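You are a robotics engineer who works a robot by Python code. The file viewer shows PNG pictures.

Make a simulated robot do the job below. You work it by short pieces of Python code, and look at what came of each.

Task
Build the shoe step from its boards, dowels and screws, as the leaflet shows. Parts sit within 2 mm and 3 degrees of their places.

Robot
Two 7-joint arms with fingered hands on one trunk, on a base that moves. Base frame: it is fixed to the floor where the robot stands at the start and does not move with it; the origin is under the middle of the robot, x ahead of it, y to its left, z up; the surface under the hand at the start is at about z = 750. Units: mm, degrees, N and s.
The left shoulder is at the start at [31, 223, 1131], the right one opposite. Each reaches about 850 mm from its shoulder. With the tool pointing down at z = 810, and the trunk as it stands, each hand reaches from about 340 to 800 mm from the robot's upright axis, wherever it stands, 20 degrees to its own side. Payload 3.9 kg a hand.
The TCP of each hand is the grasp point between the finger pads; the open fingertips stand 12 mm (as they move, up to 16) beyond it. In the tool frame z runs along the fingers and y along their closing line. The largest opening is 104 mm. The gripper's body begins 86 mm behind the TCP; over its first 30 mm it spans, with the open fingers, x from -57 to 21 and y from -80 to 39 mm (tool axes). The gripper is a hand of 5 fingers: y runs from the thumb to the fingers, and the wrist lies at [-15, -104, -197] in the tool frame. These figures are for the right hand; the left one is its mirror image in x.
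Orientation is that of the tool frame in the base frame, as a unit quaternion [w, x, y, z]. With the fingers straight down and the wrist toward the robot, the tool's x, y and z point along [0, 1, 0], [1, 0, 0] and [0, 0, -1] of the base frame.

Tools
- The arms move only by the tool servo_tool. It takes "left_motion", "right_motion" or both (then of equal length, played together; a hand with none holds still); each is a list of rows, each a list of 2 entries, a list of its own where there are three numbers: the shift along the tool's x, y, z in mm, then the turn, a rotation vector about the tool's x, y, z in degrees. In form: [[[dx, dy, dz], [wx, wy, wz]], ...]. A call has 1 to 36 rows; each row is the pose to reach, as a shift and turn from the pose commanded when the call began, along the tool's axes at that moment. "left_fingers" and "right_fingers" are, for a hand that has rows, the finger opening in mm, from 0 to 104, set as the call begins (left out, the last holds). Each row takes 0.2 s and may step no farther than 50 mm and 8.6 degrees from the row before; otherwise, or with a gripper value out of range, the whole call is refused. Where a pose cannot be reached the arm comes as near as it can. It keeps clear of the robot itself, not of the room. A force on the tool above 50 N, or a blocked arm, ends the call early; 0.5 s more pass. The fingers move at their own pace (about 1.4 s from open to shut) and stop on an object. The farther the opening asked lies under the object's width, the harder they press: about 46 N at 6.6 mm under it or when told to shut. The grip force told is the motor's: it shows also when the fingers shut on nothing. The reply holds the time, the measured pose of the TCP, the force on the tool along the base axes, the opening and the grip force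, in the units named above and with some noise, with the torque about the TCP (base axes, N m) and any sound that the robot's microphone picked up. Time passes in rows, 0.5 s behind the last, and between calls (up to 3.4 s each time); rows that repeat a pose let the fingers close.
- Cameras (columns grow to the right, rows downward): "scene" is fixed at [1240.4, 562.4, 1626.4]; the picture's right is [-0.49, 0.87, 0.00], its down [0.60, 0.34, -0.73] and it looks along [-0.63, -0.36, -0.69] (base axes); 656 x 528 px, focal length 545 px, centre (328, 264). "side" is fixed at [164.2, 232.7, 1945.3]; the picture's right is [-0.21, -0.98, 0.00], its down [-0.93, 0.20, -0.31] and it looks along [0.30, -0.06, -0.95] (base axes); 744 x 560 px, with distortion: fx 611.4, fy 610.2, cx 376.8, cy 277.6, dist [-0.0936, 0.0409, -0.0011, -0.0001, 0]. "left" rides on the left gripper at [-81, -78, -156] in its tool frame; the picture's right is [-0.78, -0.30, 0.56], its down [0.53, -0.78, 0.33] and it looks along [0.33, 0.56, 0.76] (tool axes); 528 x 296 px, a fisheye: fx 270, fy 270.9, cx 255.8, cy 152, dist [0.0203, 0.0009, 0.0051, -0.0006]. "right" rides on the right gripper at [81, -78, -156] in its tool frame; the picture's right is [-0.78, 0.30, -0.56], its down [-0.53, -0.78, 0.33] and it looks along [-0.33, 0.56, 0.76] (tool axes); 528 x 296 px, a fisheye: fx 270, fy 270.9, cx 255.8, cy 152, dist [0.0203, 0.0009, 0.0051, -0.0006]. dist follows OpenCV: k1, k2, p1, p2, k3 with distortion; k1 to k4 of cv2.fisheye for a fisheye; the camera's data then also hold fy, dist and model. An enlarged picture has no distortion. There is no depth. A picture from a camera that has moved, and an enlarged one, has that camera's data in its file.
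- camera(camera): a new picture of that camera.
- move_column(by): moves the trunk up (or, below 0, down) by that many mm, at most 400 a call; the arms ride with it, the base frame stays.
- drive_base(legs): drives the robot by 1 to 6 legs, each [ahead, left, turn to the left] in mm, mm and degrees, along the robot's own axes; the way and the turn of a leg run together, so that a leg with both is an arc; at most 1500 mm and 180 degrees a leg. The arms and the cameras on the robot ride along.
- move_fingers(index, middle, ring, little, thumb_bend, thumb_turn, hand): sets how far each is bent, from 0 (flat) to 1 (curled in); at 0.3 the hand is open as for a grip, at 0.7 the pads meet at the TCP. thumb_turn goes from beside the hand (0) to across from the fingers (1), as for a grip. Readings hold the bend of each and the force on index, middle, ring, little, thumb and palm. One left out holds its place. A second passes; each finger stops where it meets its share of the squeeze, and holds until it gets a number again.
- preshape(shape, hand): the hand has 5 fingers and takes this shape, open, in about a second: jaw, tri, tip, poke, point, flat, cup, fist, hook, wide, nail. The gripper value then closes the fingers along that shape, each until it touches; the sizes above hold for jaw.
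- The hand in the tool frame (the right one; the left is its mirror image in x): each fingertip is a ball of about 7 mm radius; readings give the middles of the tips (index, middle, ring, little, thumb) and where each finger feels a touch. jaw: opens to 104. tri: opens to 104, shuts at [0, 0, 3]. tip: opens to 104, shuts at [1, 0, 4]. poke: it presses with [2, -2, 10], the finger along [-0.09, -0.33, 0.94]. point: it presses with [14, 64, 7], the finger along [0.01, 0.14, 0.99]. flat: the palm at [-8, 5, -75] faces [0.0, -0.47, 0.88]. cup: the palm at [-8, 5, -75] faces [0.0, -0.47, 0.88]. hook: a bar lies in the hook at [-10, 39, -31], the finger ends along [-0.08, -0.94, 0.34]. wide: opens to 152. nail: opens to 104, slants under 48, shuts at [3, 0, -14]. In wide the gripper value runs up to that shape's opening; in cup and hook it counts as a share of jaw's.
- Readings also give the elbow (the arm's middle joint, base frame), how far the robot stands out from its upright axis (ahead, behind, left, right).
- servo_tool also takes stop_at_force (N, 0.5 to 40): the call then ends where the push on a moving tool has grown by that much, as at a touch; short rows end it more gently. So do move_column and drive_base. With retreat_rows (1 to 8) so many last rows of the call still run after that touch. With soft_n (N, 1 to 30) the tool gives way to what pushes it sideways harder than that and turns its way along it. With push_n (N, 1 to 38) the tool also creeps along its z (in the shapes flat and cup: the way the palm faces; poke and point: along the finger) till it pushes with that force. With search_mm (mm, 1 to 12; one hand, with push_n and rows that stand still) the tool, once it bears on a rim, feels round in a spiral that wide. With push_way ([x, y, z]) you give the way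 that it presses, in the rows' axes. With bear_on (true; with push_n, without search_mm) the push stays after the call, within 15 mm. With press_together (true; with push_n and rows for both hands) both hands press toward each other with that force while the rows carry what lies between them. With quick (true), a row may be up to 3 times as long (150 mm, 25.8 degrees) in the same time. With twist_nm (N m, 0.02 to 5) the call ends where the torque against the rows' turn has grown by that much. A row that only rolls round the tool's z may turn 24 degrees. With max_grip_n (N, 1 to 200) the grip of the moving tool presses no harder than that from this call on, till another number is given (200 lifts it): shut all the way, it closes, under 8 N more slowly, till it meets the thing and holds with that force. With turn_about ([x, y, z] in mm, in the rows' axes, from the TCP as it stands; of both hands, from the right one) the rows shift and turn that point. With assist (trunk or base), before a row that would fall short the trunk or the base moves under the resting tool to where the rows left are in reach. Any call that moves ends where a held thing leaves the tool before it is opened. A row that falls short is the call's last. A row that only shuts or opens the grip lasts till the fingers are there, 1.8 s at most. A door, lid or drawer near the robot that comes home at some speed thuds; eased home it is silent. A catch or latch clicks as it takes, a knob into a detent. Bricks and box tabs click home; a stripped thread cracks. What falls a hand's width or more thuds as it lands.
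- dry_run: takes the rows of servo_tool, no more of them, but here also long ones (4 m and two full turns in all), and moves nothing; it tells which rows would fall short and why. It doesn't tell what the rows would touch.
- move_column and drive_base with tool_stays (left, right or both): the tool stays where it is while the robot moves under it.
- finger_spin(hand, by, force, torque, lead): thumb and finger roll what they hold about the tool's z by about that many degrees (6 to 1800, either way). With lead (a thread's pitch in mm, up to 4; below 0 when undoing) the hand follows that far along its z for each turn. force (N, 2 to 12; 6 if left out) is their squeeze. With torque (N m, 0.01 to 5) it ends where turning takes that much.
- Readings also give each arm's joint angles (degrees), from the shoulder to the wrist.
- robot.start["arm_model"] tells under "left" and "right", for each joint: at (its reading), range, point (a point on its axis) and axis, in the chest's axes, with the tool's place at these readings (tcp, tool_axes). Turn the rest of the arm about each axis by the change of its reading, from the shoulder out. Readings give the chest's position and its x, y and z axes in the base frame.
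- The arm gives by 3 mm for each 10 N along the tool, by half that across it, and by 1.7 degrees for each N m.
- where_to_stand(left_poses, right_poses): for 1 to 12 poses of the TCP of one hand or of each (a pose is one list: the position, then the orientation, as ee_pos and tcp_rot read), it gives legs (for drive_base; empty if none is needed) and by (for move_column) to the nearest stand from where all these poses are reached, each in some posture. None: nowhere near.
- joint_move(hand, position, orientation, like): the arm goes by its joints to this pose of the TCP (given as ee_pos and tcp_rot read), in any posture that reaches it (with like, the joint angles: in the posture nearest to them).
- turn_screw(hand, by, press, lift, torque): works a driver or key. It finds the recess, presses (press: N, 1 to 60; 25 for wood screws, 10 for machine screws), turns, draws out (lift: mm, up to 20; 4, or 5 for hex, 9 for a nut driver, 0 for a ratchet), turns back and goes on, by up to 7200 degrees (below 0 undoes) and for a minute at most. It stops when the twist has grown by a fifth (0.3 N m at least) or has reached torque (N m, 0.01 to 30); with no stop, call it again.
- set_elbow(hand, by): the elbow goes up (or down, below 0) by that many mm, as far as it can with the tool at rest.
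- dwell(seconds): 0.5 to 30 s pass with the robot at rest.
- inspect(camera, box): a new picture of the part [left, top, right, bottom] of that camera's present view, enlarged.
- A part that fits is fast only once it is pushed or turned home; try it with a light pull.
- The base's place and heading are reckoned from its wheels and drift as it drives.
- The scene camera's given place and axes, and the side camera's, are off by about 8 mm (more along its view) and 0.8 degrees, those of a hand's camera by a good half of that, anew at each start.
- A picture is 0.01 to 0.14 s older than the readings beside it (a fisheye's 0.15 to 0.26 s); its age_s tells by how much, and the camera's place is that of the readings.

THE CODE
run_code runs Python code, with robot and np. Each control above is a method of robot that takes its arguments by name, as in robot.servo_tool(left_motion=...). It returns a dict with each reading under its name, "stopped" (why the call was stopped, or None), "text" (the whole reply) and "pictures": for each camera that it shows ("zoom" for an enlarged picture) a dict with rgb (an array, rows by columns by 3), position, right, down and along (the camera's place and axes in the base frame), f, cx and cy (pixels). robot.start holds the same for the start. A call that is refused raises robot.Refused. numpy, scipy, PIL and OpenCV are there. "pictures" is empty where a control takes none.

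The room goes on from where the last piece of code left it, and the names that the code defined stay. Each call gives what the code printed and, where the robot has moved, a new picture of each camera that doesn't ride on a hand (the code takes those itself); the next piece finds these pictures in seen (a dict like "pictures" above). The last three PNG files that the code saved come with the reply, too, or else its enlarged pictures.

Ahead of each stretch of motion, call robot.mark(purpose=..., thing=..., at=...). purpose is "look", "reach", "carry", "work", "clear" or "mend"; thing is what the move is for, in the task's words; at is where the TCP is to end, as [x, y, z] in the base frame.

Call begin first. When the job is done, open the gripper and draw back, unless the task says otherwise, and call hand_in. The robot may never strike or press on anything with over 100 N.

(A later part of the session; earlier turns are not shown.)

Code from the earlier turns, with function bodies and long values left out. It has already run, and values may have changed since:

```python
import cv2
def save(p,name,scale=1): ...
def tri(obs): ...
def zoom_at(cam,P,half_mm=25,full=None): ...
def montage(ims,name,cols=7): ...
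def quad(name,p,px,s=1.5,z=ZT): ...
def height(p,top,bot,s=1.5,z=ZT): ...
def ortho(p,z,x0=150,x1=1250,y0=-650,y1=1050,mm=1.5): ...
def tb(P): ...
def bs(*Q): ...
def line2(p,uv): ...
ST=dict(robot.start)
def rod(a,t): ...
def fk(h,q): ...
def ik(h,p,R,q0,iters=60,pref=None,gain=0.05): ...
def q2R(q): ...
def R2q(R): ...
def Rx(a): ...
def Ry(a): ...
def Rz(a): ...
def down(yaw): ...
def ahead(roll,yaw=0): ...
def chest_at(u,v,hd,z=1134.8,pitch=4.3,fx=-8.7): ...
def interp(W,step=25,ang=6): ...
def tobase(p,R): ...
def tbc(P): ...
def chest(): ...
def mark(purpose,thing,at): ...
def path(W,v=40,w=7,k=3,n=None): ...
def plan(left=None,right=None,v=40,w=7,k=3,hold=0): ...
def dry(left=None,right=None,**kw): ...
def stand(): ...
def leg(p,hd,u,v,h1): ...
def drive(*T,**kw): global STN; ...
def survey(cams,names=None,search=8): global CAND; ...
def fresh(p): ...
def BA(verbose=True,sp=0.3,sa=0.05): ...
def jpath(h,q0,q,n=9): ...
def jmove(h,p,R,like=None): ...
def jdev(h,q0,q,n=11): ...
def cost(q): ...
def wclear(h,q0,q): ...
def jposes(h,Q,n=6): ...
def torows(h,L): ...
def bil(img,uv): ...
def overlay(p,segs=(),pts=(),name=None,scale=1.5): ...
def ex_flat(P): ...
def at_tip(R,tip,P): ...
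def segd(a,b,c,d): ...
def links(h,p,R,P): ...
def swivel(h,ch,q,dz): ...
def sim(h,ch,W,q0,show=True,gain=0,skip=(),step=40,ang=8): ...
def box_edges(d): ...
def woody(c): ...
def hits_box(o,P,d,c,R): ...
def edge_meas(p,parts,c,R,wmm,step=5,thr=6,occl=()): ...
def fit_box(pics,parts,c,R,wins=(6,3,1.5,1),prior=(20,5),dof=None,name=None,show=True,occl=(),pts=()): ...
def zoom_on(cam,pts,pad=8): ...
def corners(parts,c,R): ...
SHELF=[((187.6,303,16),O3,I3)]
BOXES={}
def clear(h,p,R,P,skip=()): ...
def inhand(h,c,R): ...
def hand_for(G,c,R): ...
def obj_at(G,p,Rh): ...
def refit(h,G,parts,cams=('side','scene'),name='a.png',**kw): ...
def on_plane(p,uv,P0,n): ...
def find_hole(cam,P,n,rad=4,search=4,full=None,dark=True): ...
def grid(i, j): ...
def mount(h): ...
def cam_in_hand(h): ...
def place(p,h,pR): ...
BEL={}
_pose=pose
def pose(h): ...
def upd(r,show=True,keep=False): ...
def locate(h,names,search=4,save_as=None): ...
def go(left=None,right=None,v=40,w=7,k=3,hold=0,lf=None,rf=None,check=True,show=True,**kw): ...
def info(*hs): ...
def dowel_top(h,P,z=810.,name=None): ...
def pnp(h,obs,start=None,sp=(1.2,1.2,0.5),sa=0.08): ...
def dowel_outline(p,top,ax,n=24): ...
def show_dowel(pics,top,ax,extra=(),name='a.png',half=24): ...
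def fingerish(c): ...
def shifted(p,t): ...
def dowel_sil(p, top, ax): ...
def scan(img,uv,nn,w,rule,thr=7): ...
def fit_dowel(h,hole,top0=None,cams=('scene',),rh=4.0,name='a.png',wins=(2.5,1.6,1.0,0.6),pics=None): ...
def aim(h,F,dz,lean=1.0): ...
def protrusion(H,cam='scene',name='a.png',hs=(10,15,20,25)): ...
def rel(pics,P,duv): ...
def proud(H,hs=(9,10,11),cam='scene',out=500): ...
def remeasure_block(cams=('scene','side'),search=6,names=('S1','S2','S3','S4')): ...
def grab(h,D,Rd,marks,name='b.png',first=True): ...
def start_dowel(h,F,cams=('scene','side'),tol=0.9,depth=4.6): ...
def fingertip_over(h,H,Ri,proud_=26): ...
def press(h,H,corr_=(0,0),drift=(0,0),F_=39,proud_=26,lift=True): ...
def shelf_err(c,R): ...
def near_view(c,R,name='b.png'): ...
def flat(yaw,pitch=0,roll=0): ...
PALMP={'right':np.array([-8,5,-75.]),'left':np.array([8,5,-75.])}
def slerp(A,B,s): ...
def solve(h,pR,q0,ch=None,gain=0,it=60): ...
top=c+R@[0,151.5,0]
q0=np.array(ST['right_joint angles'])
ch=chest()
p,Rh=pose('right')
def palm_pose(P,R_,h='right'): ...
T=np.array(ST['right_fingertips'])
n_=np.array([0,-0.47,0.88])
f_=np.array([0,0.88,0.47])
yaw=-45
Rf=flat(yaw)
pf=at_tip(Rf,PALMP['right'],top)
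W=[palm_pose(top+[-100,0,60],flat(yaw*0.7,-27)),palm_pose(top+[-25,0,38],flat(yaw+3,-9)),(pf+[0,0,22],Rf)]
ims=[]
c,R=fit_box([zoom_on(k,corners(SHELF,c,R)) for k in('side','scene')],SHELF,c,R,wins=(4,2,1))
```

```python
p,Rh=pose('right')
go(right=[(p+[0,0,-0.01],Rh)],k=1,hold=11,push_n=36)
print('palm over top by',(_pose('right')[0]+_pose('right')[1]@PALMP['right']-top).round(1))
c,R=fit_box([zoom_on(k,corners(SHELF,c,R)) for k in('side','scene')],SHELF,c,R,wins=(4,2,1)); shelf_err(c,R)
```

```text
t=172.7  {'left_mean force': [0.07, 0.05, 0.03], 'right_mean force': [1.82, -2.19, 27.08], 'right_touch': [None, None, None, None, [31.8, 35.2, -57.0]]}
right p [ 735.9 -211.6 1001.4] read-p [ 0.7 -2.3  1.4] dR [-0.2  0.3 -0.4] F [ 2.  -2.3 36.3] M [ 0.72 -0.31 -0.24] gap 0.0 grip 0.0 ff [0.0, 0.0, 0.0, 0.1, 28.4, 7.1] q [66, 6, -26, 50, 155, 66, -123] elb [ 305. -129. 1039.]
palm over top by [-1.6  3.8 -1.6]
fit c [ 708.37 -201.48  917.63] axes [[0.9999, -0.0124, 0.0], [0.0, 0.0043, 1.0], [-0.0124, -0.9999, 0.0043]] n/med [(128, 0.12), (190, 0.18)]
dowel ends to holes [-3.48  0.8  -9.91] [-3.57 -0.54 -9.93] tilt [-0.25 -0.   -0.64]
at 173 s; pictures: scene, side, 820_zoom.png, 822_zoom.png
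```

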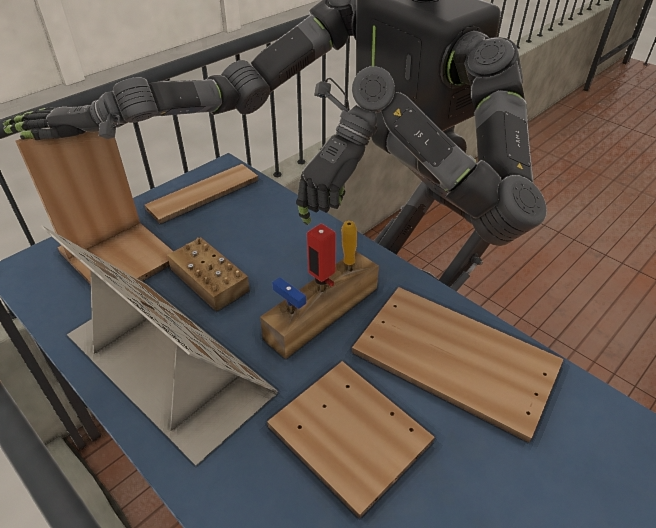

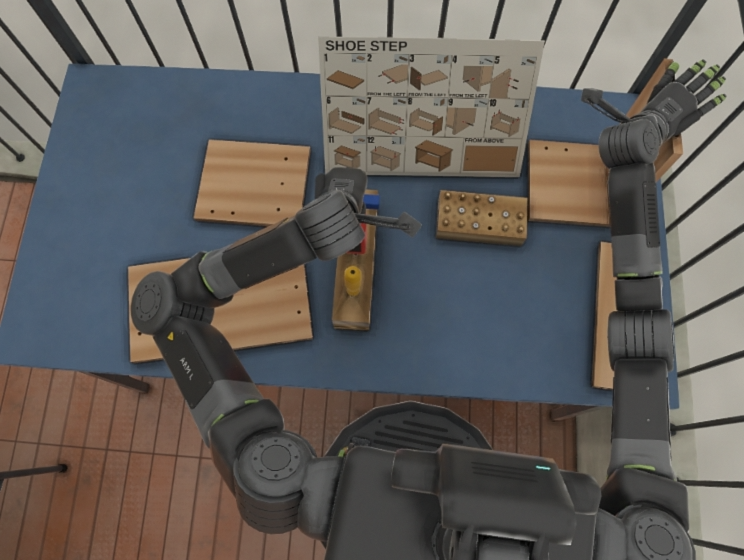

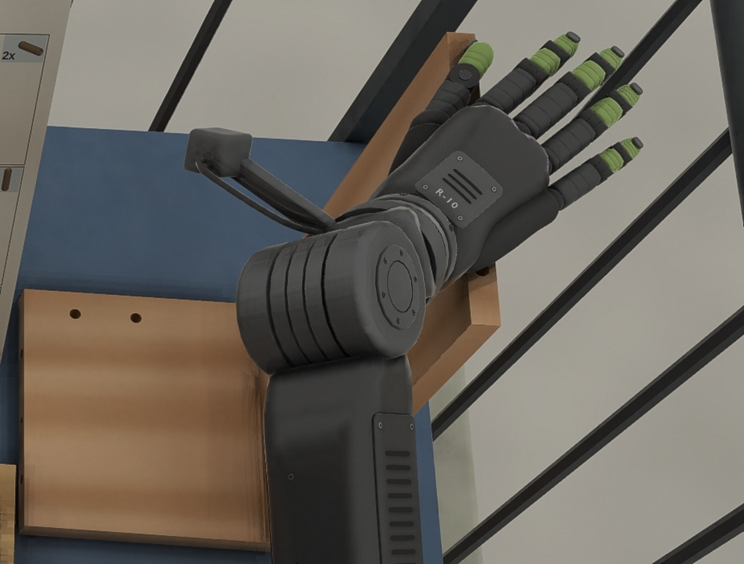

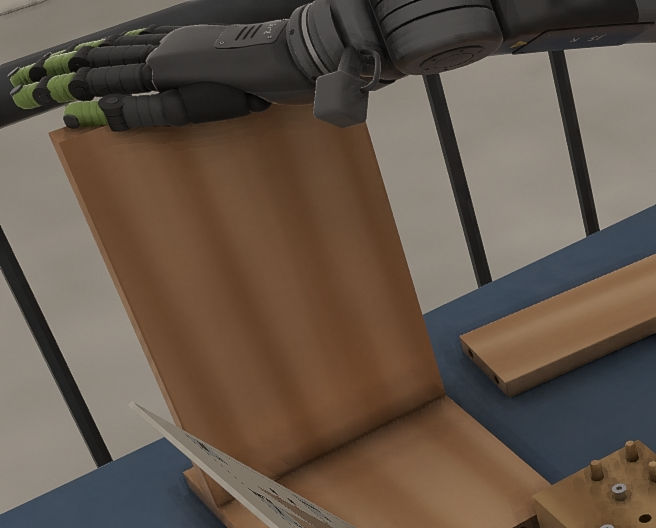

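```python
r=robot.camera(camera='scene'); print(r['text'][:1500])
q=zoom_on('scene',[c+R@[-93.8,-151.5,8]+d for d in([-25,-25,-16],[25,25,25],[40,-25,25],[-25,25,-16])]); save(q,'a.png',1.3)
```

```text
taken
at 173 s; pictures: a.png
```

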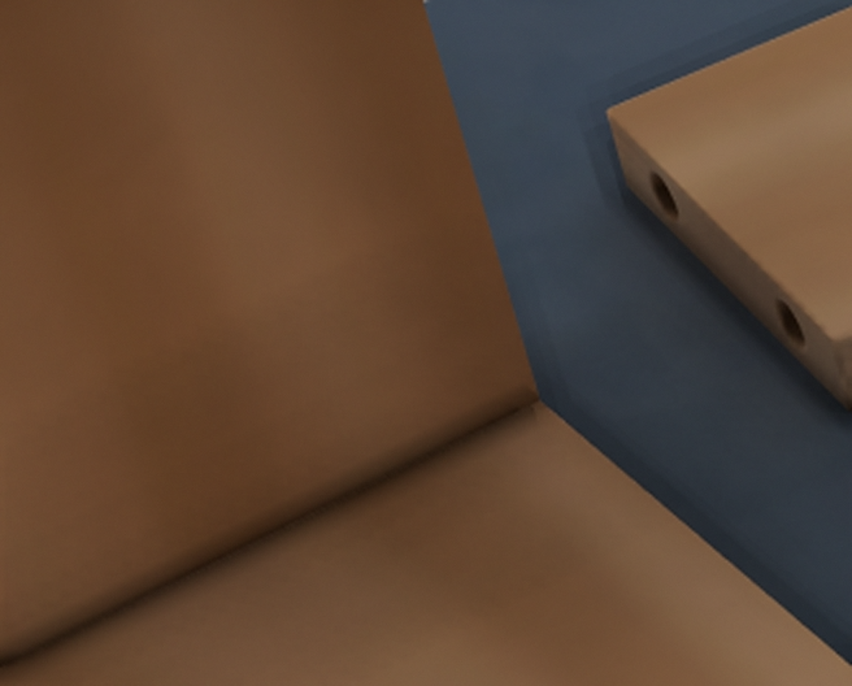

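```python
cS,RS=c.copy(),R.copy(); BOXES['shelf']=((187.6,303,16),cS,RS)
# hand points for clearance
def handpts(h,shape,op=60):
    sx=1 if h=='right' else -1
    if shape=='flat': T=[[11,90,-20],[-11,100,-13],[-32,90,-19],[-53,72,-33],[48,54,-46],[33,32,-55]]
    else: T=[[6,7+op/2,4],[-11,7+op/2,4],[-27,8+op/2,0],[-42,10+op/2,-12],[0,-8-op/2,3],[6,35+op/3,-25],[-42,32+op/3,-35],[0,-30-op/4,-40]]
    T+=[[10,30,-70],[-48,30,-72],[10,-25,-100],[-48,-25,-105]]
    return np.array(T,float)*[sx,1,1]
def boxdist(X,box):
    d,c_,R_=box; return np.linalg.norm(np.maximum(0,np.abs((X-c_)@R_)-np.array(d)/2),axis=1)
def handclear(h,L,shape,op=60,boxes=None):
    T=handpts(h,shape,op); return [int(min(boxdist(p+T@R_.T,b).min() for b in (boxes or BOXES).values())-9) for p,R_ in L]
# rough model of side A in shelf axes: x depth, y along the shelf, z = -(toward the top edge)
LPARTS=[SHELF[0],((187.6,16,224),np.array([0,-159.5,-64.]),np.eye(3))]
pics=[zoom_on(k,corners(LPARTS,cS,RS)) for k in('side','scene')]
cA,RA=fit_box(pics,[((187.6,16,224),np.zeros(3),np.eye(3))],cS+RS@LPARTS[1][1],RS,wins=(5,3,1.5,1),name='a.png')
print('A in shelf axes',RS.T@(cA-cS))
```

```text
fit c [ 709.09 -138.09  758.44] axes [[0.9999, -0.0125, -0.0022], [0.0022, 0.0, 1.0], [-0.0125, -0.9999, 0.0]] n/med [(175, 0.15), (142, 0.07)]
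A in shelf axes [  -0.08 -158.91  -64.08]
at 173 s; pictures: a.png
```

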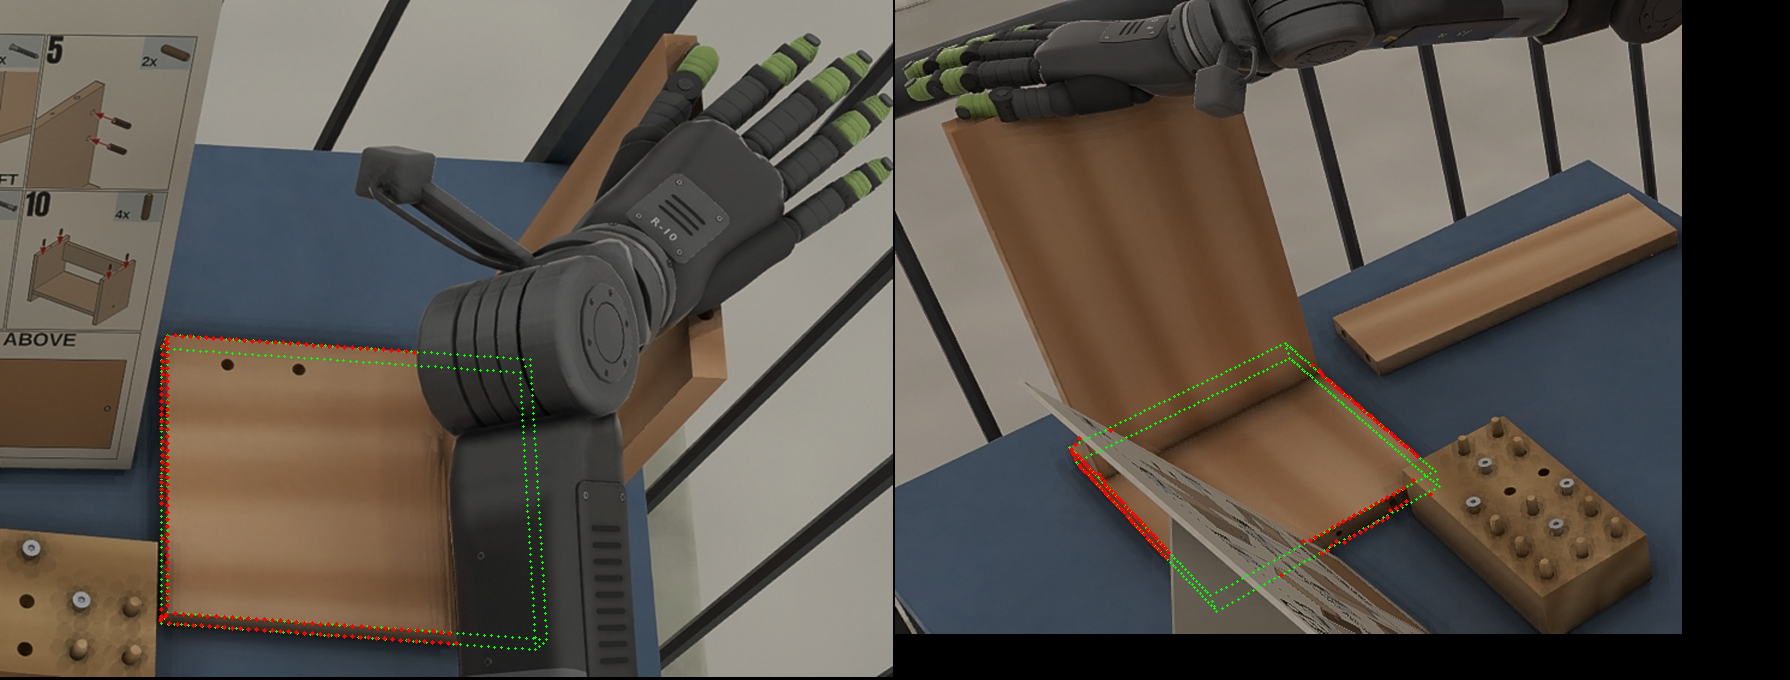

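```python
BEL.pop('right',None); p,Rh=pose('right'); q0=np.array(ST['right_joint angles']); ch=chest()
LP=[SHELF[0],((187.6,16,224),np.array([0,-159.5,-64.08]),np.eye(3))]
BOXES['A']=((187.6,16,224),cS+RS@LP[1][1],RS); BOXES['rail']=((303,80,16),np.array([422,-201,758.]),Rz(-5))
GL=(np.array([55.,5.9,16.5]),np.array([[0,0.99,-0.15],[0,0.15,0.99],[1,0,0]])); u_,s_,vt=np.linalg.svd(GL[1]); GL=(GL[0],u_@vt)
pg,Rg=hand_for(GL,cS,RS); print(pg,Rg)
pre=pg+[-105,0,18]
W=[(p+[0,0,40],Rh),(p+[-60,0,70],flat(-45,-12)),(np.array([590,-215,1075.]),Rz(-25)@Rx(35)@Ry(-58)@down(0)),(np.array([570,-215,990.]),Rz(-18)@Rx(-22)@Rg),(pre,Rz(-5)@Rg)]
q,log=sim('right',ch,[(p,Rh)]+W+[(pg,Rg)],q0,skip=('shelf',),step=25)
L=plan(right=W,v=28,w=7)['right']; print(len(L),handclear('right',L,'flat'))
print([(l[3][3].round(0).astype(int).tolist(),l[5][0]) for l in log])
dry(right=W,v=28)
```

```text
[ 691.84 -203.92  862.38] [[ 0.   -0.01  1.  ]
 [ 0.15 -0.99 -0.01]
 [ 0.99  0.15  0.  ]]
  [ 737. -214. 1043.] [  70    6  -25   51  156   69 -126] err 0.0 elbow [ 308. -127. 1059.] clear (153, 'hand', 'handrail')
  [ 677. -214. 1073.] [  58   13  -28   78  151   78 -129] err 0.0 elbow [ 271. -159. 1003.] clear (150, 'elbow', 'handrail')
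  [ 590. -215. 1075.] [  29   23  -13  110  153   53 -101] err 0.0 elbow [ 139. -201.  904.] clear (110, 'elbow', 'table')
  [ 570. -215.  990.] [ 18   0  -6  90  81  48 -31] err 0.0 elbow [114. -68. 858.] clear (82, 'fore', 'table')
  [ 587. -204.  880.] [15  2 -7 80 89 41 -6] err 0.0 elbow [ 98. -77. 853.] clear (42, 'wrist', 'rail')
  [ 692. -204.  862.] [ 37   3 -15  46  80  41  16] err 0.0 elbow [203. -99. 908.] clear (24, 'wrist', 'rail')
21 [-1, 14, 34, 47, 56, 61, 63, 64, 65, 70, 72, 71, 70, 70, 76, 82, 84, 82, 79, 63, 54]
[([304, -126, 1049], 153), ([308, -127, 1059], 161), ([295, -138, 1036], 168), ([283, -149, 1018], 160), ([271, -159, 1003], 150), ([252, -171, 982], 139), ([231, -182, 964], 130), ([209, -190, 947], 119), ([186, -196, 931], 113), ([163, -200, 917], 111), ([139, -201, 904], 110), ([128, -166, 883], 100), ([118, -127, 867], 95), ([113, -91, 859], 93), ([111, -73, 857], 91), ([114, -68, 858], 82), ([109, -68, 856], 77), ([105, -69, 855], 72), ([102, -71, 854], 67), ([99, -73, 853], 59), ([98, -77, 853], 42), ([117, -82, 860], 38), ([137, -87, 868], 35), ([157, -92, 878], 31), ([179, -96, 891], 27), ([203, -99, 908], 24)]
dry 21 rows: ['every row is in reach']
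at 173 s; pictures: scene, side
```

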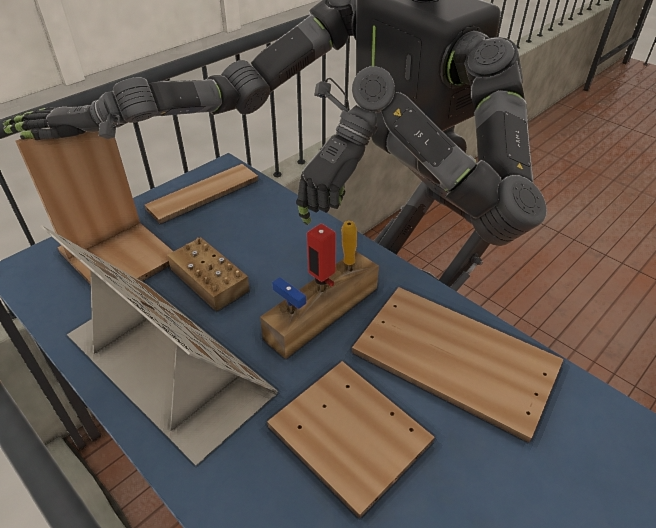

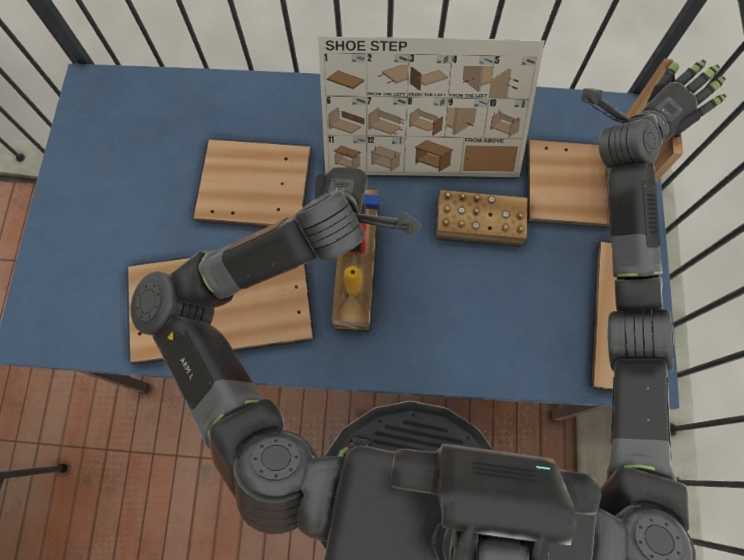

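```python
W[0]=(p+[0,0,48],Rh); W[1]=(p+[-60,0,74],W[1][1])
mark('reach','shelf board with the left side on it',pg)
go(right=W,v=28,w=7)
r=upd(robot.preshape(shape='jaw',hand='right')); info('right')
c,R=fit_box([zoom_on(k,corners(LP,cS,RS)) for k in('side','scene')],LP,cS,RS,wins=(4,2,1),name='a.png'); shelf_err(c,R)
```

```text
t=178.2  
right p [ 586.8 -203.9  880.4] read-p [ -5.2  -5.8 -25.3] dR [-0.7  2.8  0. ] F [-0.1 -0.4 -0.1] M [-0.02  0.04  0.  ] gap 0.0 grip 0.1 ff [0.0, 0.0, 0.1, 0.1, 0.1, 0.0] q [16, 12, -20, 79, 100, 52, -4] elb [  97. -134.  858.]
t=179.2  
right p [ 581.6 -209.5  855.1] read-p [0. 0. 0.] dR [0. 0. 0.] F [ 0.2  0.6 -0.5] M [-0.02  0.01  0.  ] gap 99.5 grip 0.0 ff [0.1, 0.0, 0.0, 0.0, 0.1, 0.0] q [16, 12, -20, 79, 100, 52, -4] elb [  97. -134.  858.]
fit c [ 708.33 -202.    918.03] axes [[0.9999, -0.0129, -0.0003], [0.0003, 0.0011, 1.0], [-0.0129, -0.9999, 0.0011]] n/med [(467, 0.12), (407, 0.14)]
dowel ends to holes [-3.57  0.84 -9.49] [-3.65 -0.57 -9.55] tilt [-0.06  0.02 -0.67]
at 179 s; pictures: scene, side, a.png
```

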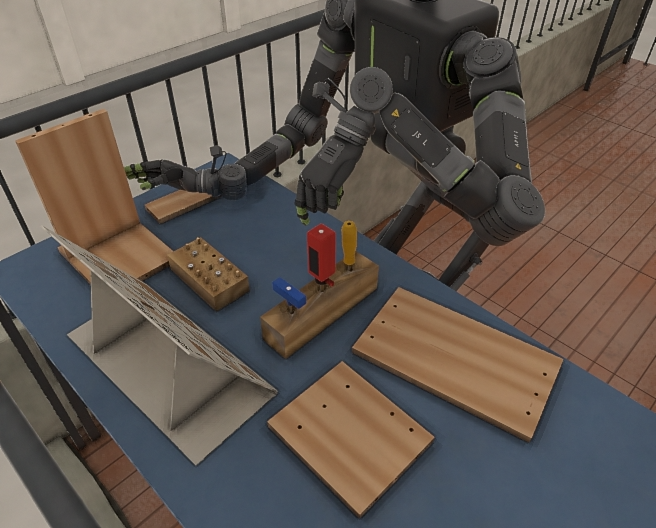

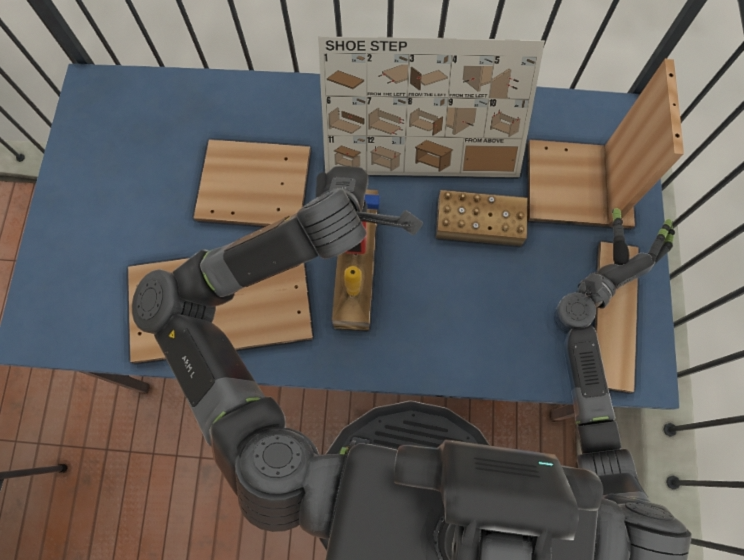

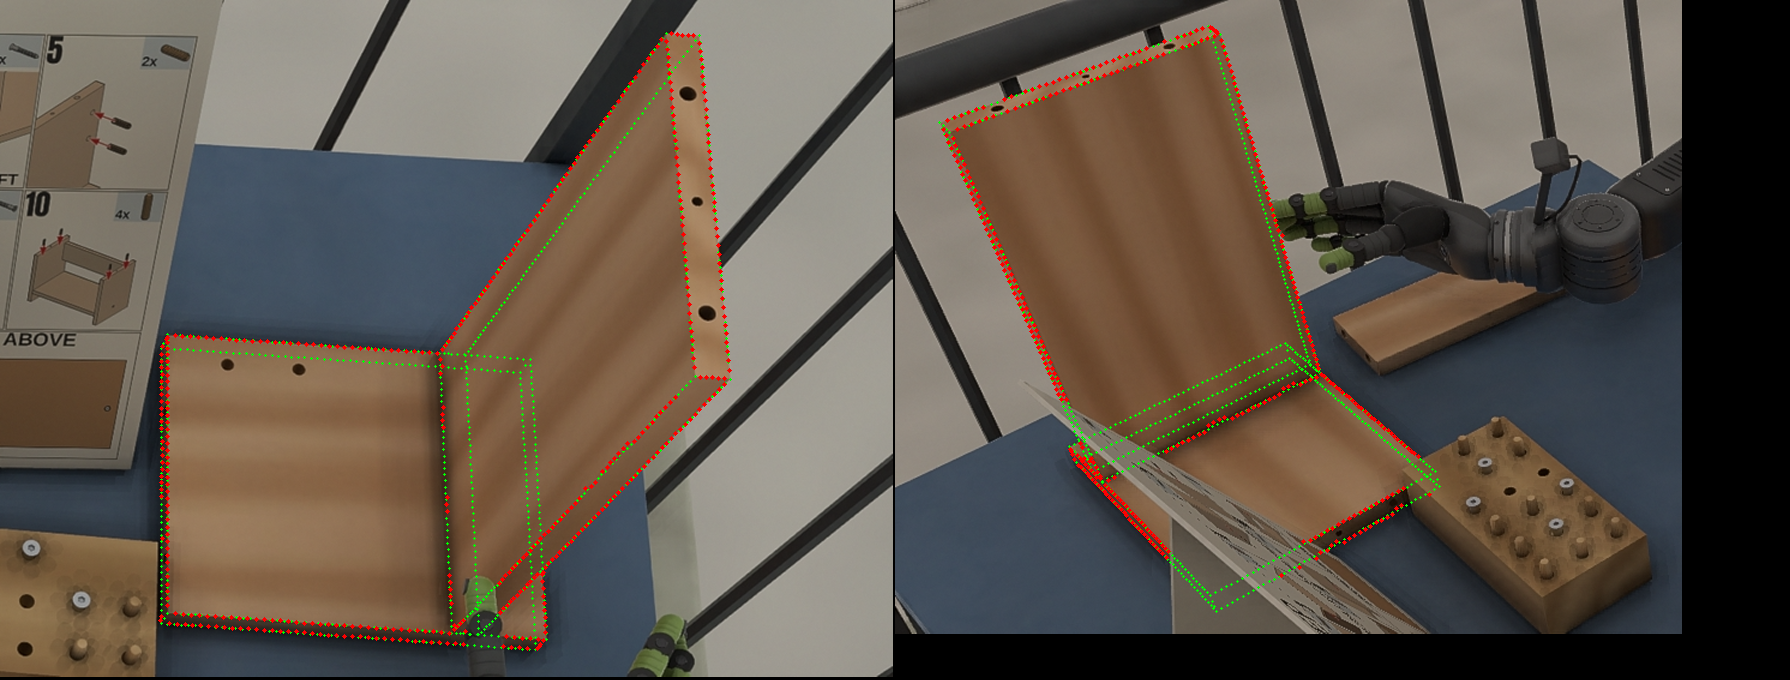

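```python
cS,RS=c.copy(),R.copy()
pg,Rg=hand_for(GL,cS,RS)
go(right=[(pg+[-60,0,2],Rg),(pg+[-7,0,0],Rg)],v=25,w=4,rf=50)
go(right=[(pg+[6,0,0],Rg)],v=2.5,k=1,stop_at_force=2)
p,Rh=pose('right'); print('depth',(p-(cS+RS@[-93.8,0,0]))[0])
go(right=[(p+[0.01,0,0],Rh)],k=1,hold=1,rf=0)
print(ST['right_fingertips'])
c,R,GLm=refit('right',inhand('right',cS,RS),LP,name=None,wins=(5,3,1.5,1)); shelf_err(c,R)
```

```text
t=181.1  
right p [ 684.8 -204.2  862.8] read-p [-0.7  1.4  0. ] dR [ 0.1 -0.4 -0. ] F [-0.4  0.1 -0.3] M [-0.   -0.03  0.01] gap 47.3 grip 0.0 ff [0.1, 0.0, 0.0, 0.0, 0.0, 0.0] q [36, 8, -26, 51, 93, 46, 14] elb [ 195. -126.  906.]
t=182.9 STOPPED: stopped in row 6 (right hand): the force on the tool changed by as much as was asked; the commanded pose now lies on the row's line, as far along as the tool got {'stopped in row 6 (right hand)': "the force on the tool changed by as much as was asked; the commanded pose now lies on the row's line, as far along as the tool got"}
right p [ 695.6 -206.4  863.8] read-p [-0.7  1.4  0. ] dR [ 0.1 -0.4 -0. ] F [-0.3 -0.7  0.4] M [ 0.01 -0.01  0.02] gap 47.3 grip 0.0 ff [0.0, 0.0, 0.0, 0.1, 0.0, 1.0] q [38, 8, -26, 46, 92, 46, 16] elb [ 207. -124.  916.]
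depth 81.04207213615814
t=184.8  {'left_mean force': [-0.13, -0.13, -0.08], 'right_mean force': [-0.98, -0.59, 0.15], 'right_touch': [[6.5, 4.7, 5.4], [-9.8, 3.3, 3.4], [-28.1, 0.2, 1.0], None, [0.3, -11.6, 3.6]]}
right p [ 695.6 -206.4  863.8] read-p [-0.9  1.  -0.2] dR [ 0.1 -0.4 -0. ] F [ 0.2 -1.3 -0.1] M [0.   0.   0.02] gap 8.5 grip 45.8 ff [9.6, 4.8, 1.9, 0.0, 15.2, 0.7] q [38, 8, -26, 46, 92, 46, 16] elb [ 207. -124.  916.]
[[6.0, 9.5, 5.2], [-10.8, 8.7, 4.0], [-28.0, 5.6, 0.7], [-42.8, 5.4, -12.4], [0.1, -16.7, 2.8]]
fit c [ 708.99 -201.86  918.07] axes [[0.9999, -0.0102, -0.0001], [0.0001, 0.0023, 1.0], [-0.0102, -0.9999, 0.0023]] n/med [(388, 0.11), (401, 0.16)]
in hand [54.4  3.6 13.3] moved [ 0.1 -0.1  0.7] turned [ 0.15  0.04 -0.07]
dowel ends to holes [-2.88  0.61 -9.46] [-2.96 -0.47 -9.5 ] tilt [-0.13  0.   -0.52]
at 185 s; pictures: scene, side, 848_zoom.png, 850_zoom.png
```

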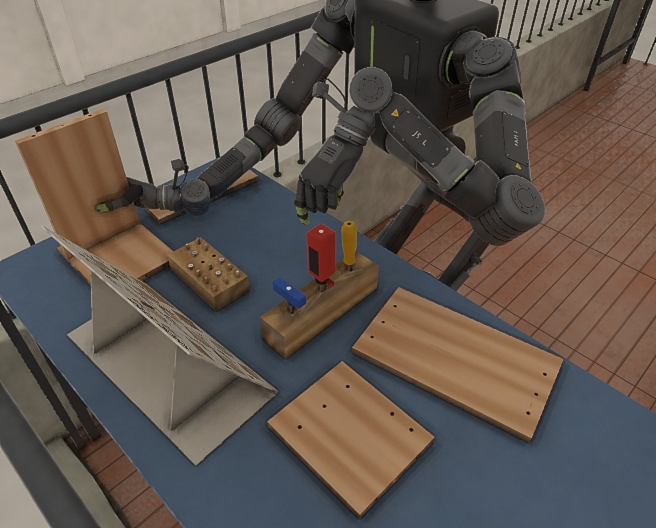

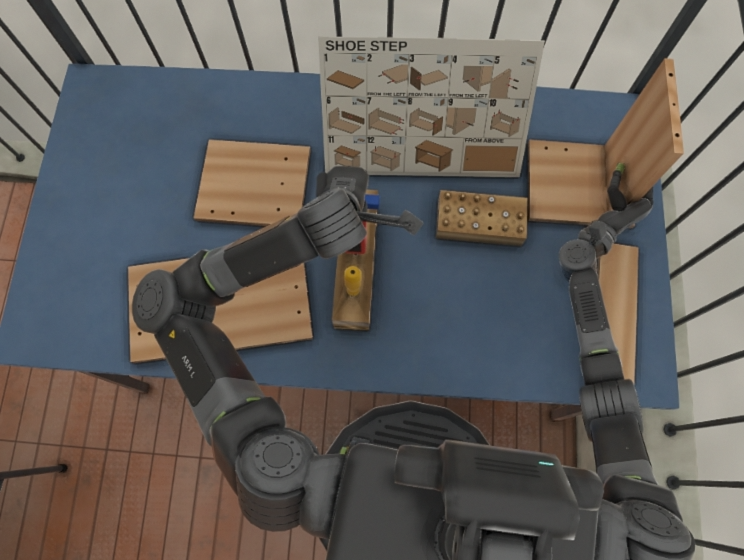

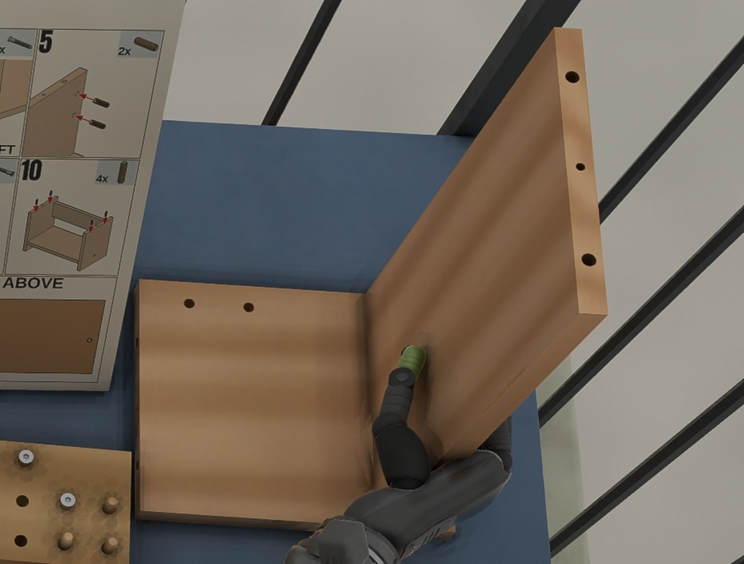

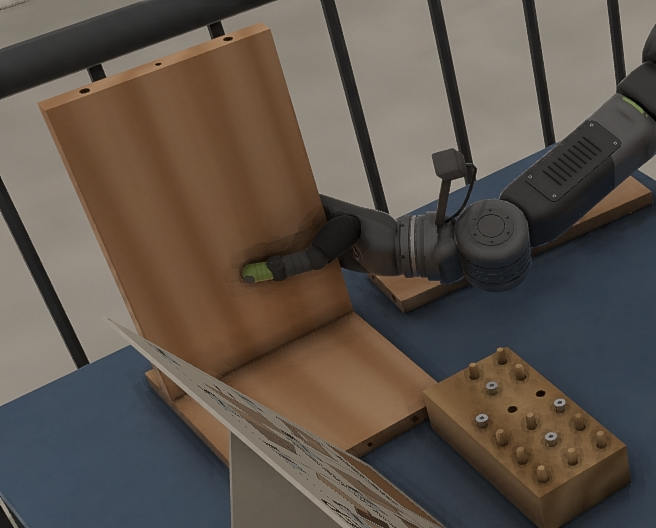

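```python
r=upd(robot.dwell(seconds=0.5),keep=True); info('right'); print(ST['right_fingertips'],ST['right_bend'])
```

```text
t=185.3  {'left_mean force': [-0.04, 0.12, -0.18], 'right_mean force': [-0.36, -1.61, -0.11], 'right_touch': [[7.2, 5.9, 4.6], [-10.2, 2.1, 4.1], [-27.2, 0.6, 1.3], [-42.7, -1.7, -12.5], [0.5, -11.4, 1.8]]}
right p [ 695.6 -206.4  863.8] read-p [-0.6  1.3 -0.2] dR [-0.1 -0.3  0. ] F [-0.2 -2.4  0.2] M [-0.16 -0.02  0.01] gap 1.7 grip 45.9 ff [24.6, 13.0, 6.5, 0.6, 42.9, 0.7] q [38, 8, -26, 46, 91, 46, 16] elb [ 208. -124.  912.]
[[6.3, 9.1, 4.4], [-12.1, 6.8, 3.5], [-28.1, 5.6, 1.7], [-42.8, 3.6, -12.0], [1.2, -14.5, 2.3]] [0.67, 0.7, 0.7, 0.71, 0.63, 1.0]
at 185 s; pictures: scene, side
```

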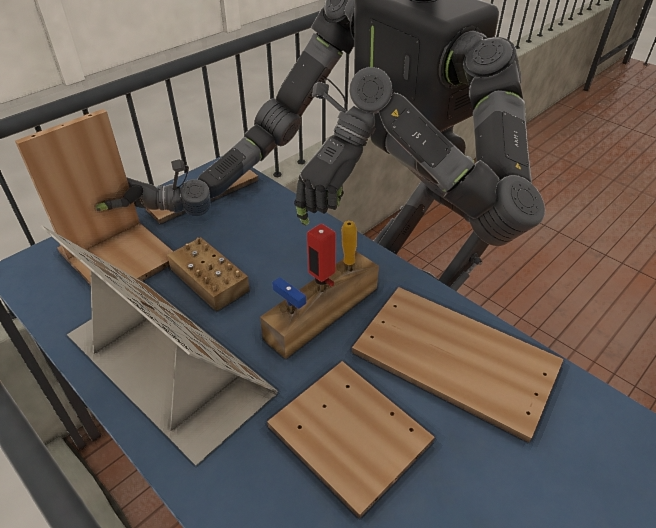

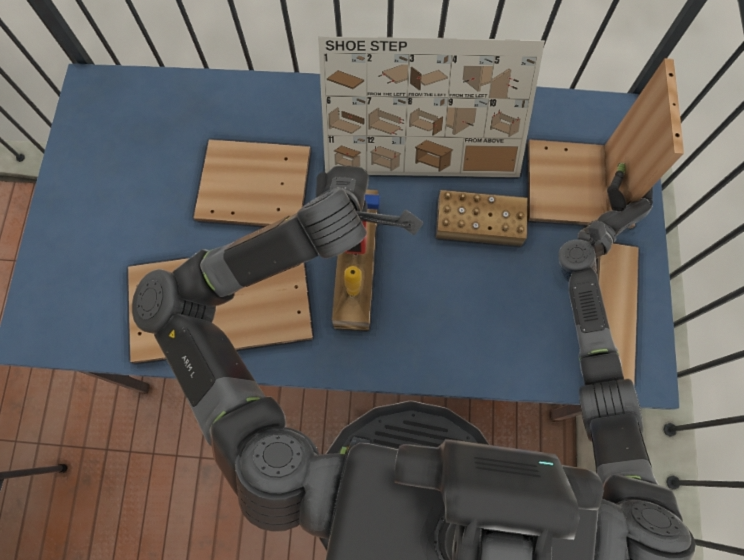

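```python
p,Rh=pose('right'); q0=np.array(ST['right_joint angles']); ch=chest(); print(ch[0],ST['trunk travel left (down, up)'])
GLm=inhand('right',c,R)
BOXES.clear(); BOXES['rail']=((303,80,16),np.array([422,-201,758.]),Rz(-5))
ENV={'rail':BOXES['rail'],'block':((100,190,62),np.array([606,78,781.]),Rz(2)),'rack':((280,72,70),np.array([496,329,785.]),np.eye(3)),'tools':((220,60,160),np.array([500,328,900.]),np.eye(3))}
def edgepts(parts,c,R,n=6): return np.concatenate([np.linspace(c+R@(c0+R0@a_),c+R@(c0+R0@b_),n) for d,c0,R0 in parts for a_,b_,_,_ in box_edges(d)])
def objclear(parts,c,R,env=None):
    X=edgepts(parts,c,R,10); out=[(X[:,2].min()-750,'table')]
    for n,b in (env or ENV).items(): out.append((boxdist(X,b).min(),n))
    A0=np.array([712,750.]); e=np.array([155,268.]); t=np.clip((X[:,[0,2]]-A0)@e/(e@e),0,1); dv=np.maximum(0,np.maximum(-8-X[:,1],X[:,1]-412))
    out.append((np.hypot(np.linalg.norm(X[:,[0,2]]-A0-t[:,None]*e,axis=1),dv).min(),'leaflet')); out.append((np.hypot(X[:,1]+381,np.maximum(0,X[:,2]-1034)).min(),'railing'))
    m=min(out); return int(m[0]),m[1]
RI=Rx(180)@np.array([[1,0,0],[0,0,-1],[0,1,0.]])   # the left side on top
ch2=(ch[0]+[0,0,100],ch[1]); p1=p+[0,0,100]
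def Lpose(P,roll,yaw=0,pitch=0): return np.array(P,float),Rz(yaw)@Ry(pitch)@Rx(roll)@Rh
for cV,yw in((0,0),(20,10)):
    cI=np.array([450,cV,901.5]); pI,RIh=hand_for(GLm,cI,Rz(yw)@RI)
    W=[Lpose([660,-190,985],-15),Lpose([570,-140,1000],-55),Lpose([500,-90,1000],-95,yw/2),Lpose([455,-40,1005],-140,yw),(pI+[0,0,45],RIh)]
    q,log=sim('right',ch2,[(p1,Rh)]+W+[(pI,RIh)],q0,step=25)
    L=path([(p1,Rh)]+W,22,6.5,3); print(len(L),[objclear(LP,*obj_at(GLm,*l)) for l in L[::2]])
```

```text
[   0.86  166.81 1171.  ] [-284.0, 107.0]
  [ 660. -190.  985.] [ 31  12 -29  59  86  50   6] err 0.0 elbow [ 171. -140.  995.] clear (120, 'wrist', 'rail')
  [ 570. -140. 1000.] [ 19  24 -38  76  67  59 -13] err 0.0 elbow [  96. -193.  982.] clear (85, 'wrist', 'rail')
  [ 500.  -90. 1000.] [ 12  36 -43  89  51  56 -37] err 0.0 elbow [  45. -248. 1003.] clear (61, 'elbow', 'handrail')
  [ 455.  -40. 1005.] [  7  48 -43 108  40  31 -67] err 0.0 elbow [  12. -295. 1041.] clear (18, 'elbow', 'handrail')
  [ 437.    5. 1001.] [  2  43 -33 124  30 -10 -92] err 0.0 elbow [  -7. -273. 1020.] clear (17, 'elbow', 'handrail')
  [437.   5. 956.] [  2  42 -37 116  29  -2 -94] err 0.0 elbow [  -7. -270. 1018.] clear (38, 'elbow', 'handrail')
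30 [(20, 'leaflet'), (28, 'block'), (38, 'block'), (42, 'table'), (35, 'table'), (25, 'rail'), (32, 'rail'), (52, 'rail'), (79, 'rail'), (90, 'block'), (54, 'block'), (24, 'block'), (1, 'block'), (7, 'block'), (13, 'block')]
  [ 660. -190.  985.] [ 31  12 -29  59  86  50   6] err 0.0 elbow [ 171. -140.  995.] clear (120, 'wrist', 'rail')
  [ 570. -140. 1000.] [ 19  24 -38  76  67  59 -13] err 0.0 elbow [  96. -193.  982.] clear (85, 'wrist', 'rail')
  [ 500.  -90. 1000.] [ 14  39 -46  88  48  56 -30] err 0.0 elbow [  51. -260. 1013.] clear (49, 'elbow', 'handrail')
  [ 455.  -40. 1005.] [ 16  53 -51 103  30  38 -50] err 0.0 elbow [  36. -318. 1069.] clear (9, 'elbow', 'handrail')
  [ 436.   22. 1001.] [ 19  54 -52 120  17   0 -70] err 0.0 elbow [  44. -321. 1074.] clear (9, 'elbow', 'handrail')
  [436.  22. 956.] [ 16  50 -54 113  15   6 -72] err 0.0 elbow [  40. -308. 1057.] clear (10, 'elbow', 'handrail')
30 [(20, 'leaflet'), (28, 'block'), (38, 'block'), (41, 'table'), (35, 'table'), (24, 'rail'), (31, 'rail'), (52, 'rail'), (79, 'rail'), (91, 'block'), (55, 'block'), (28, 'block'), (15, 'block'), (14, 'block'), (14, 'block')]
at 185 s; pictures: none, as the robot has not moved
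```

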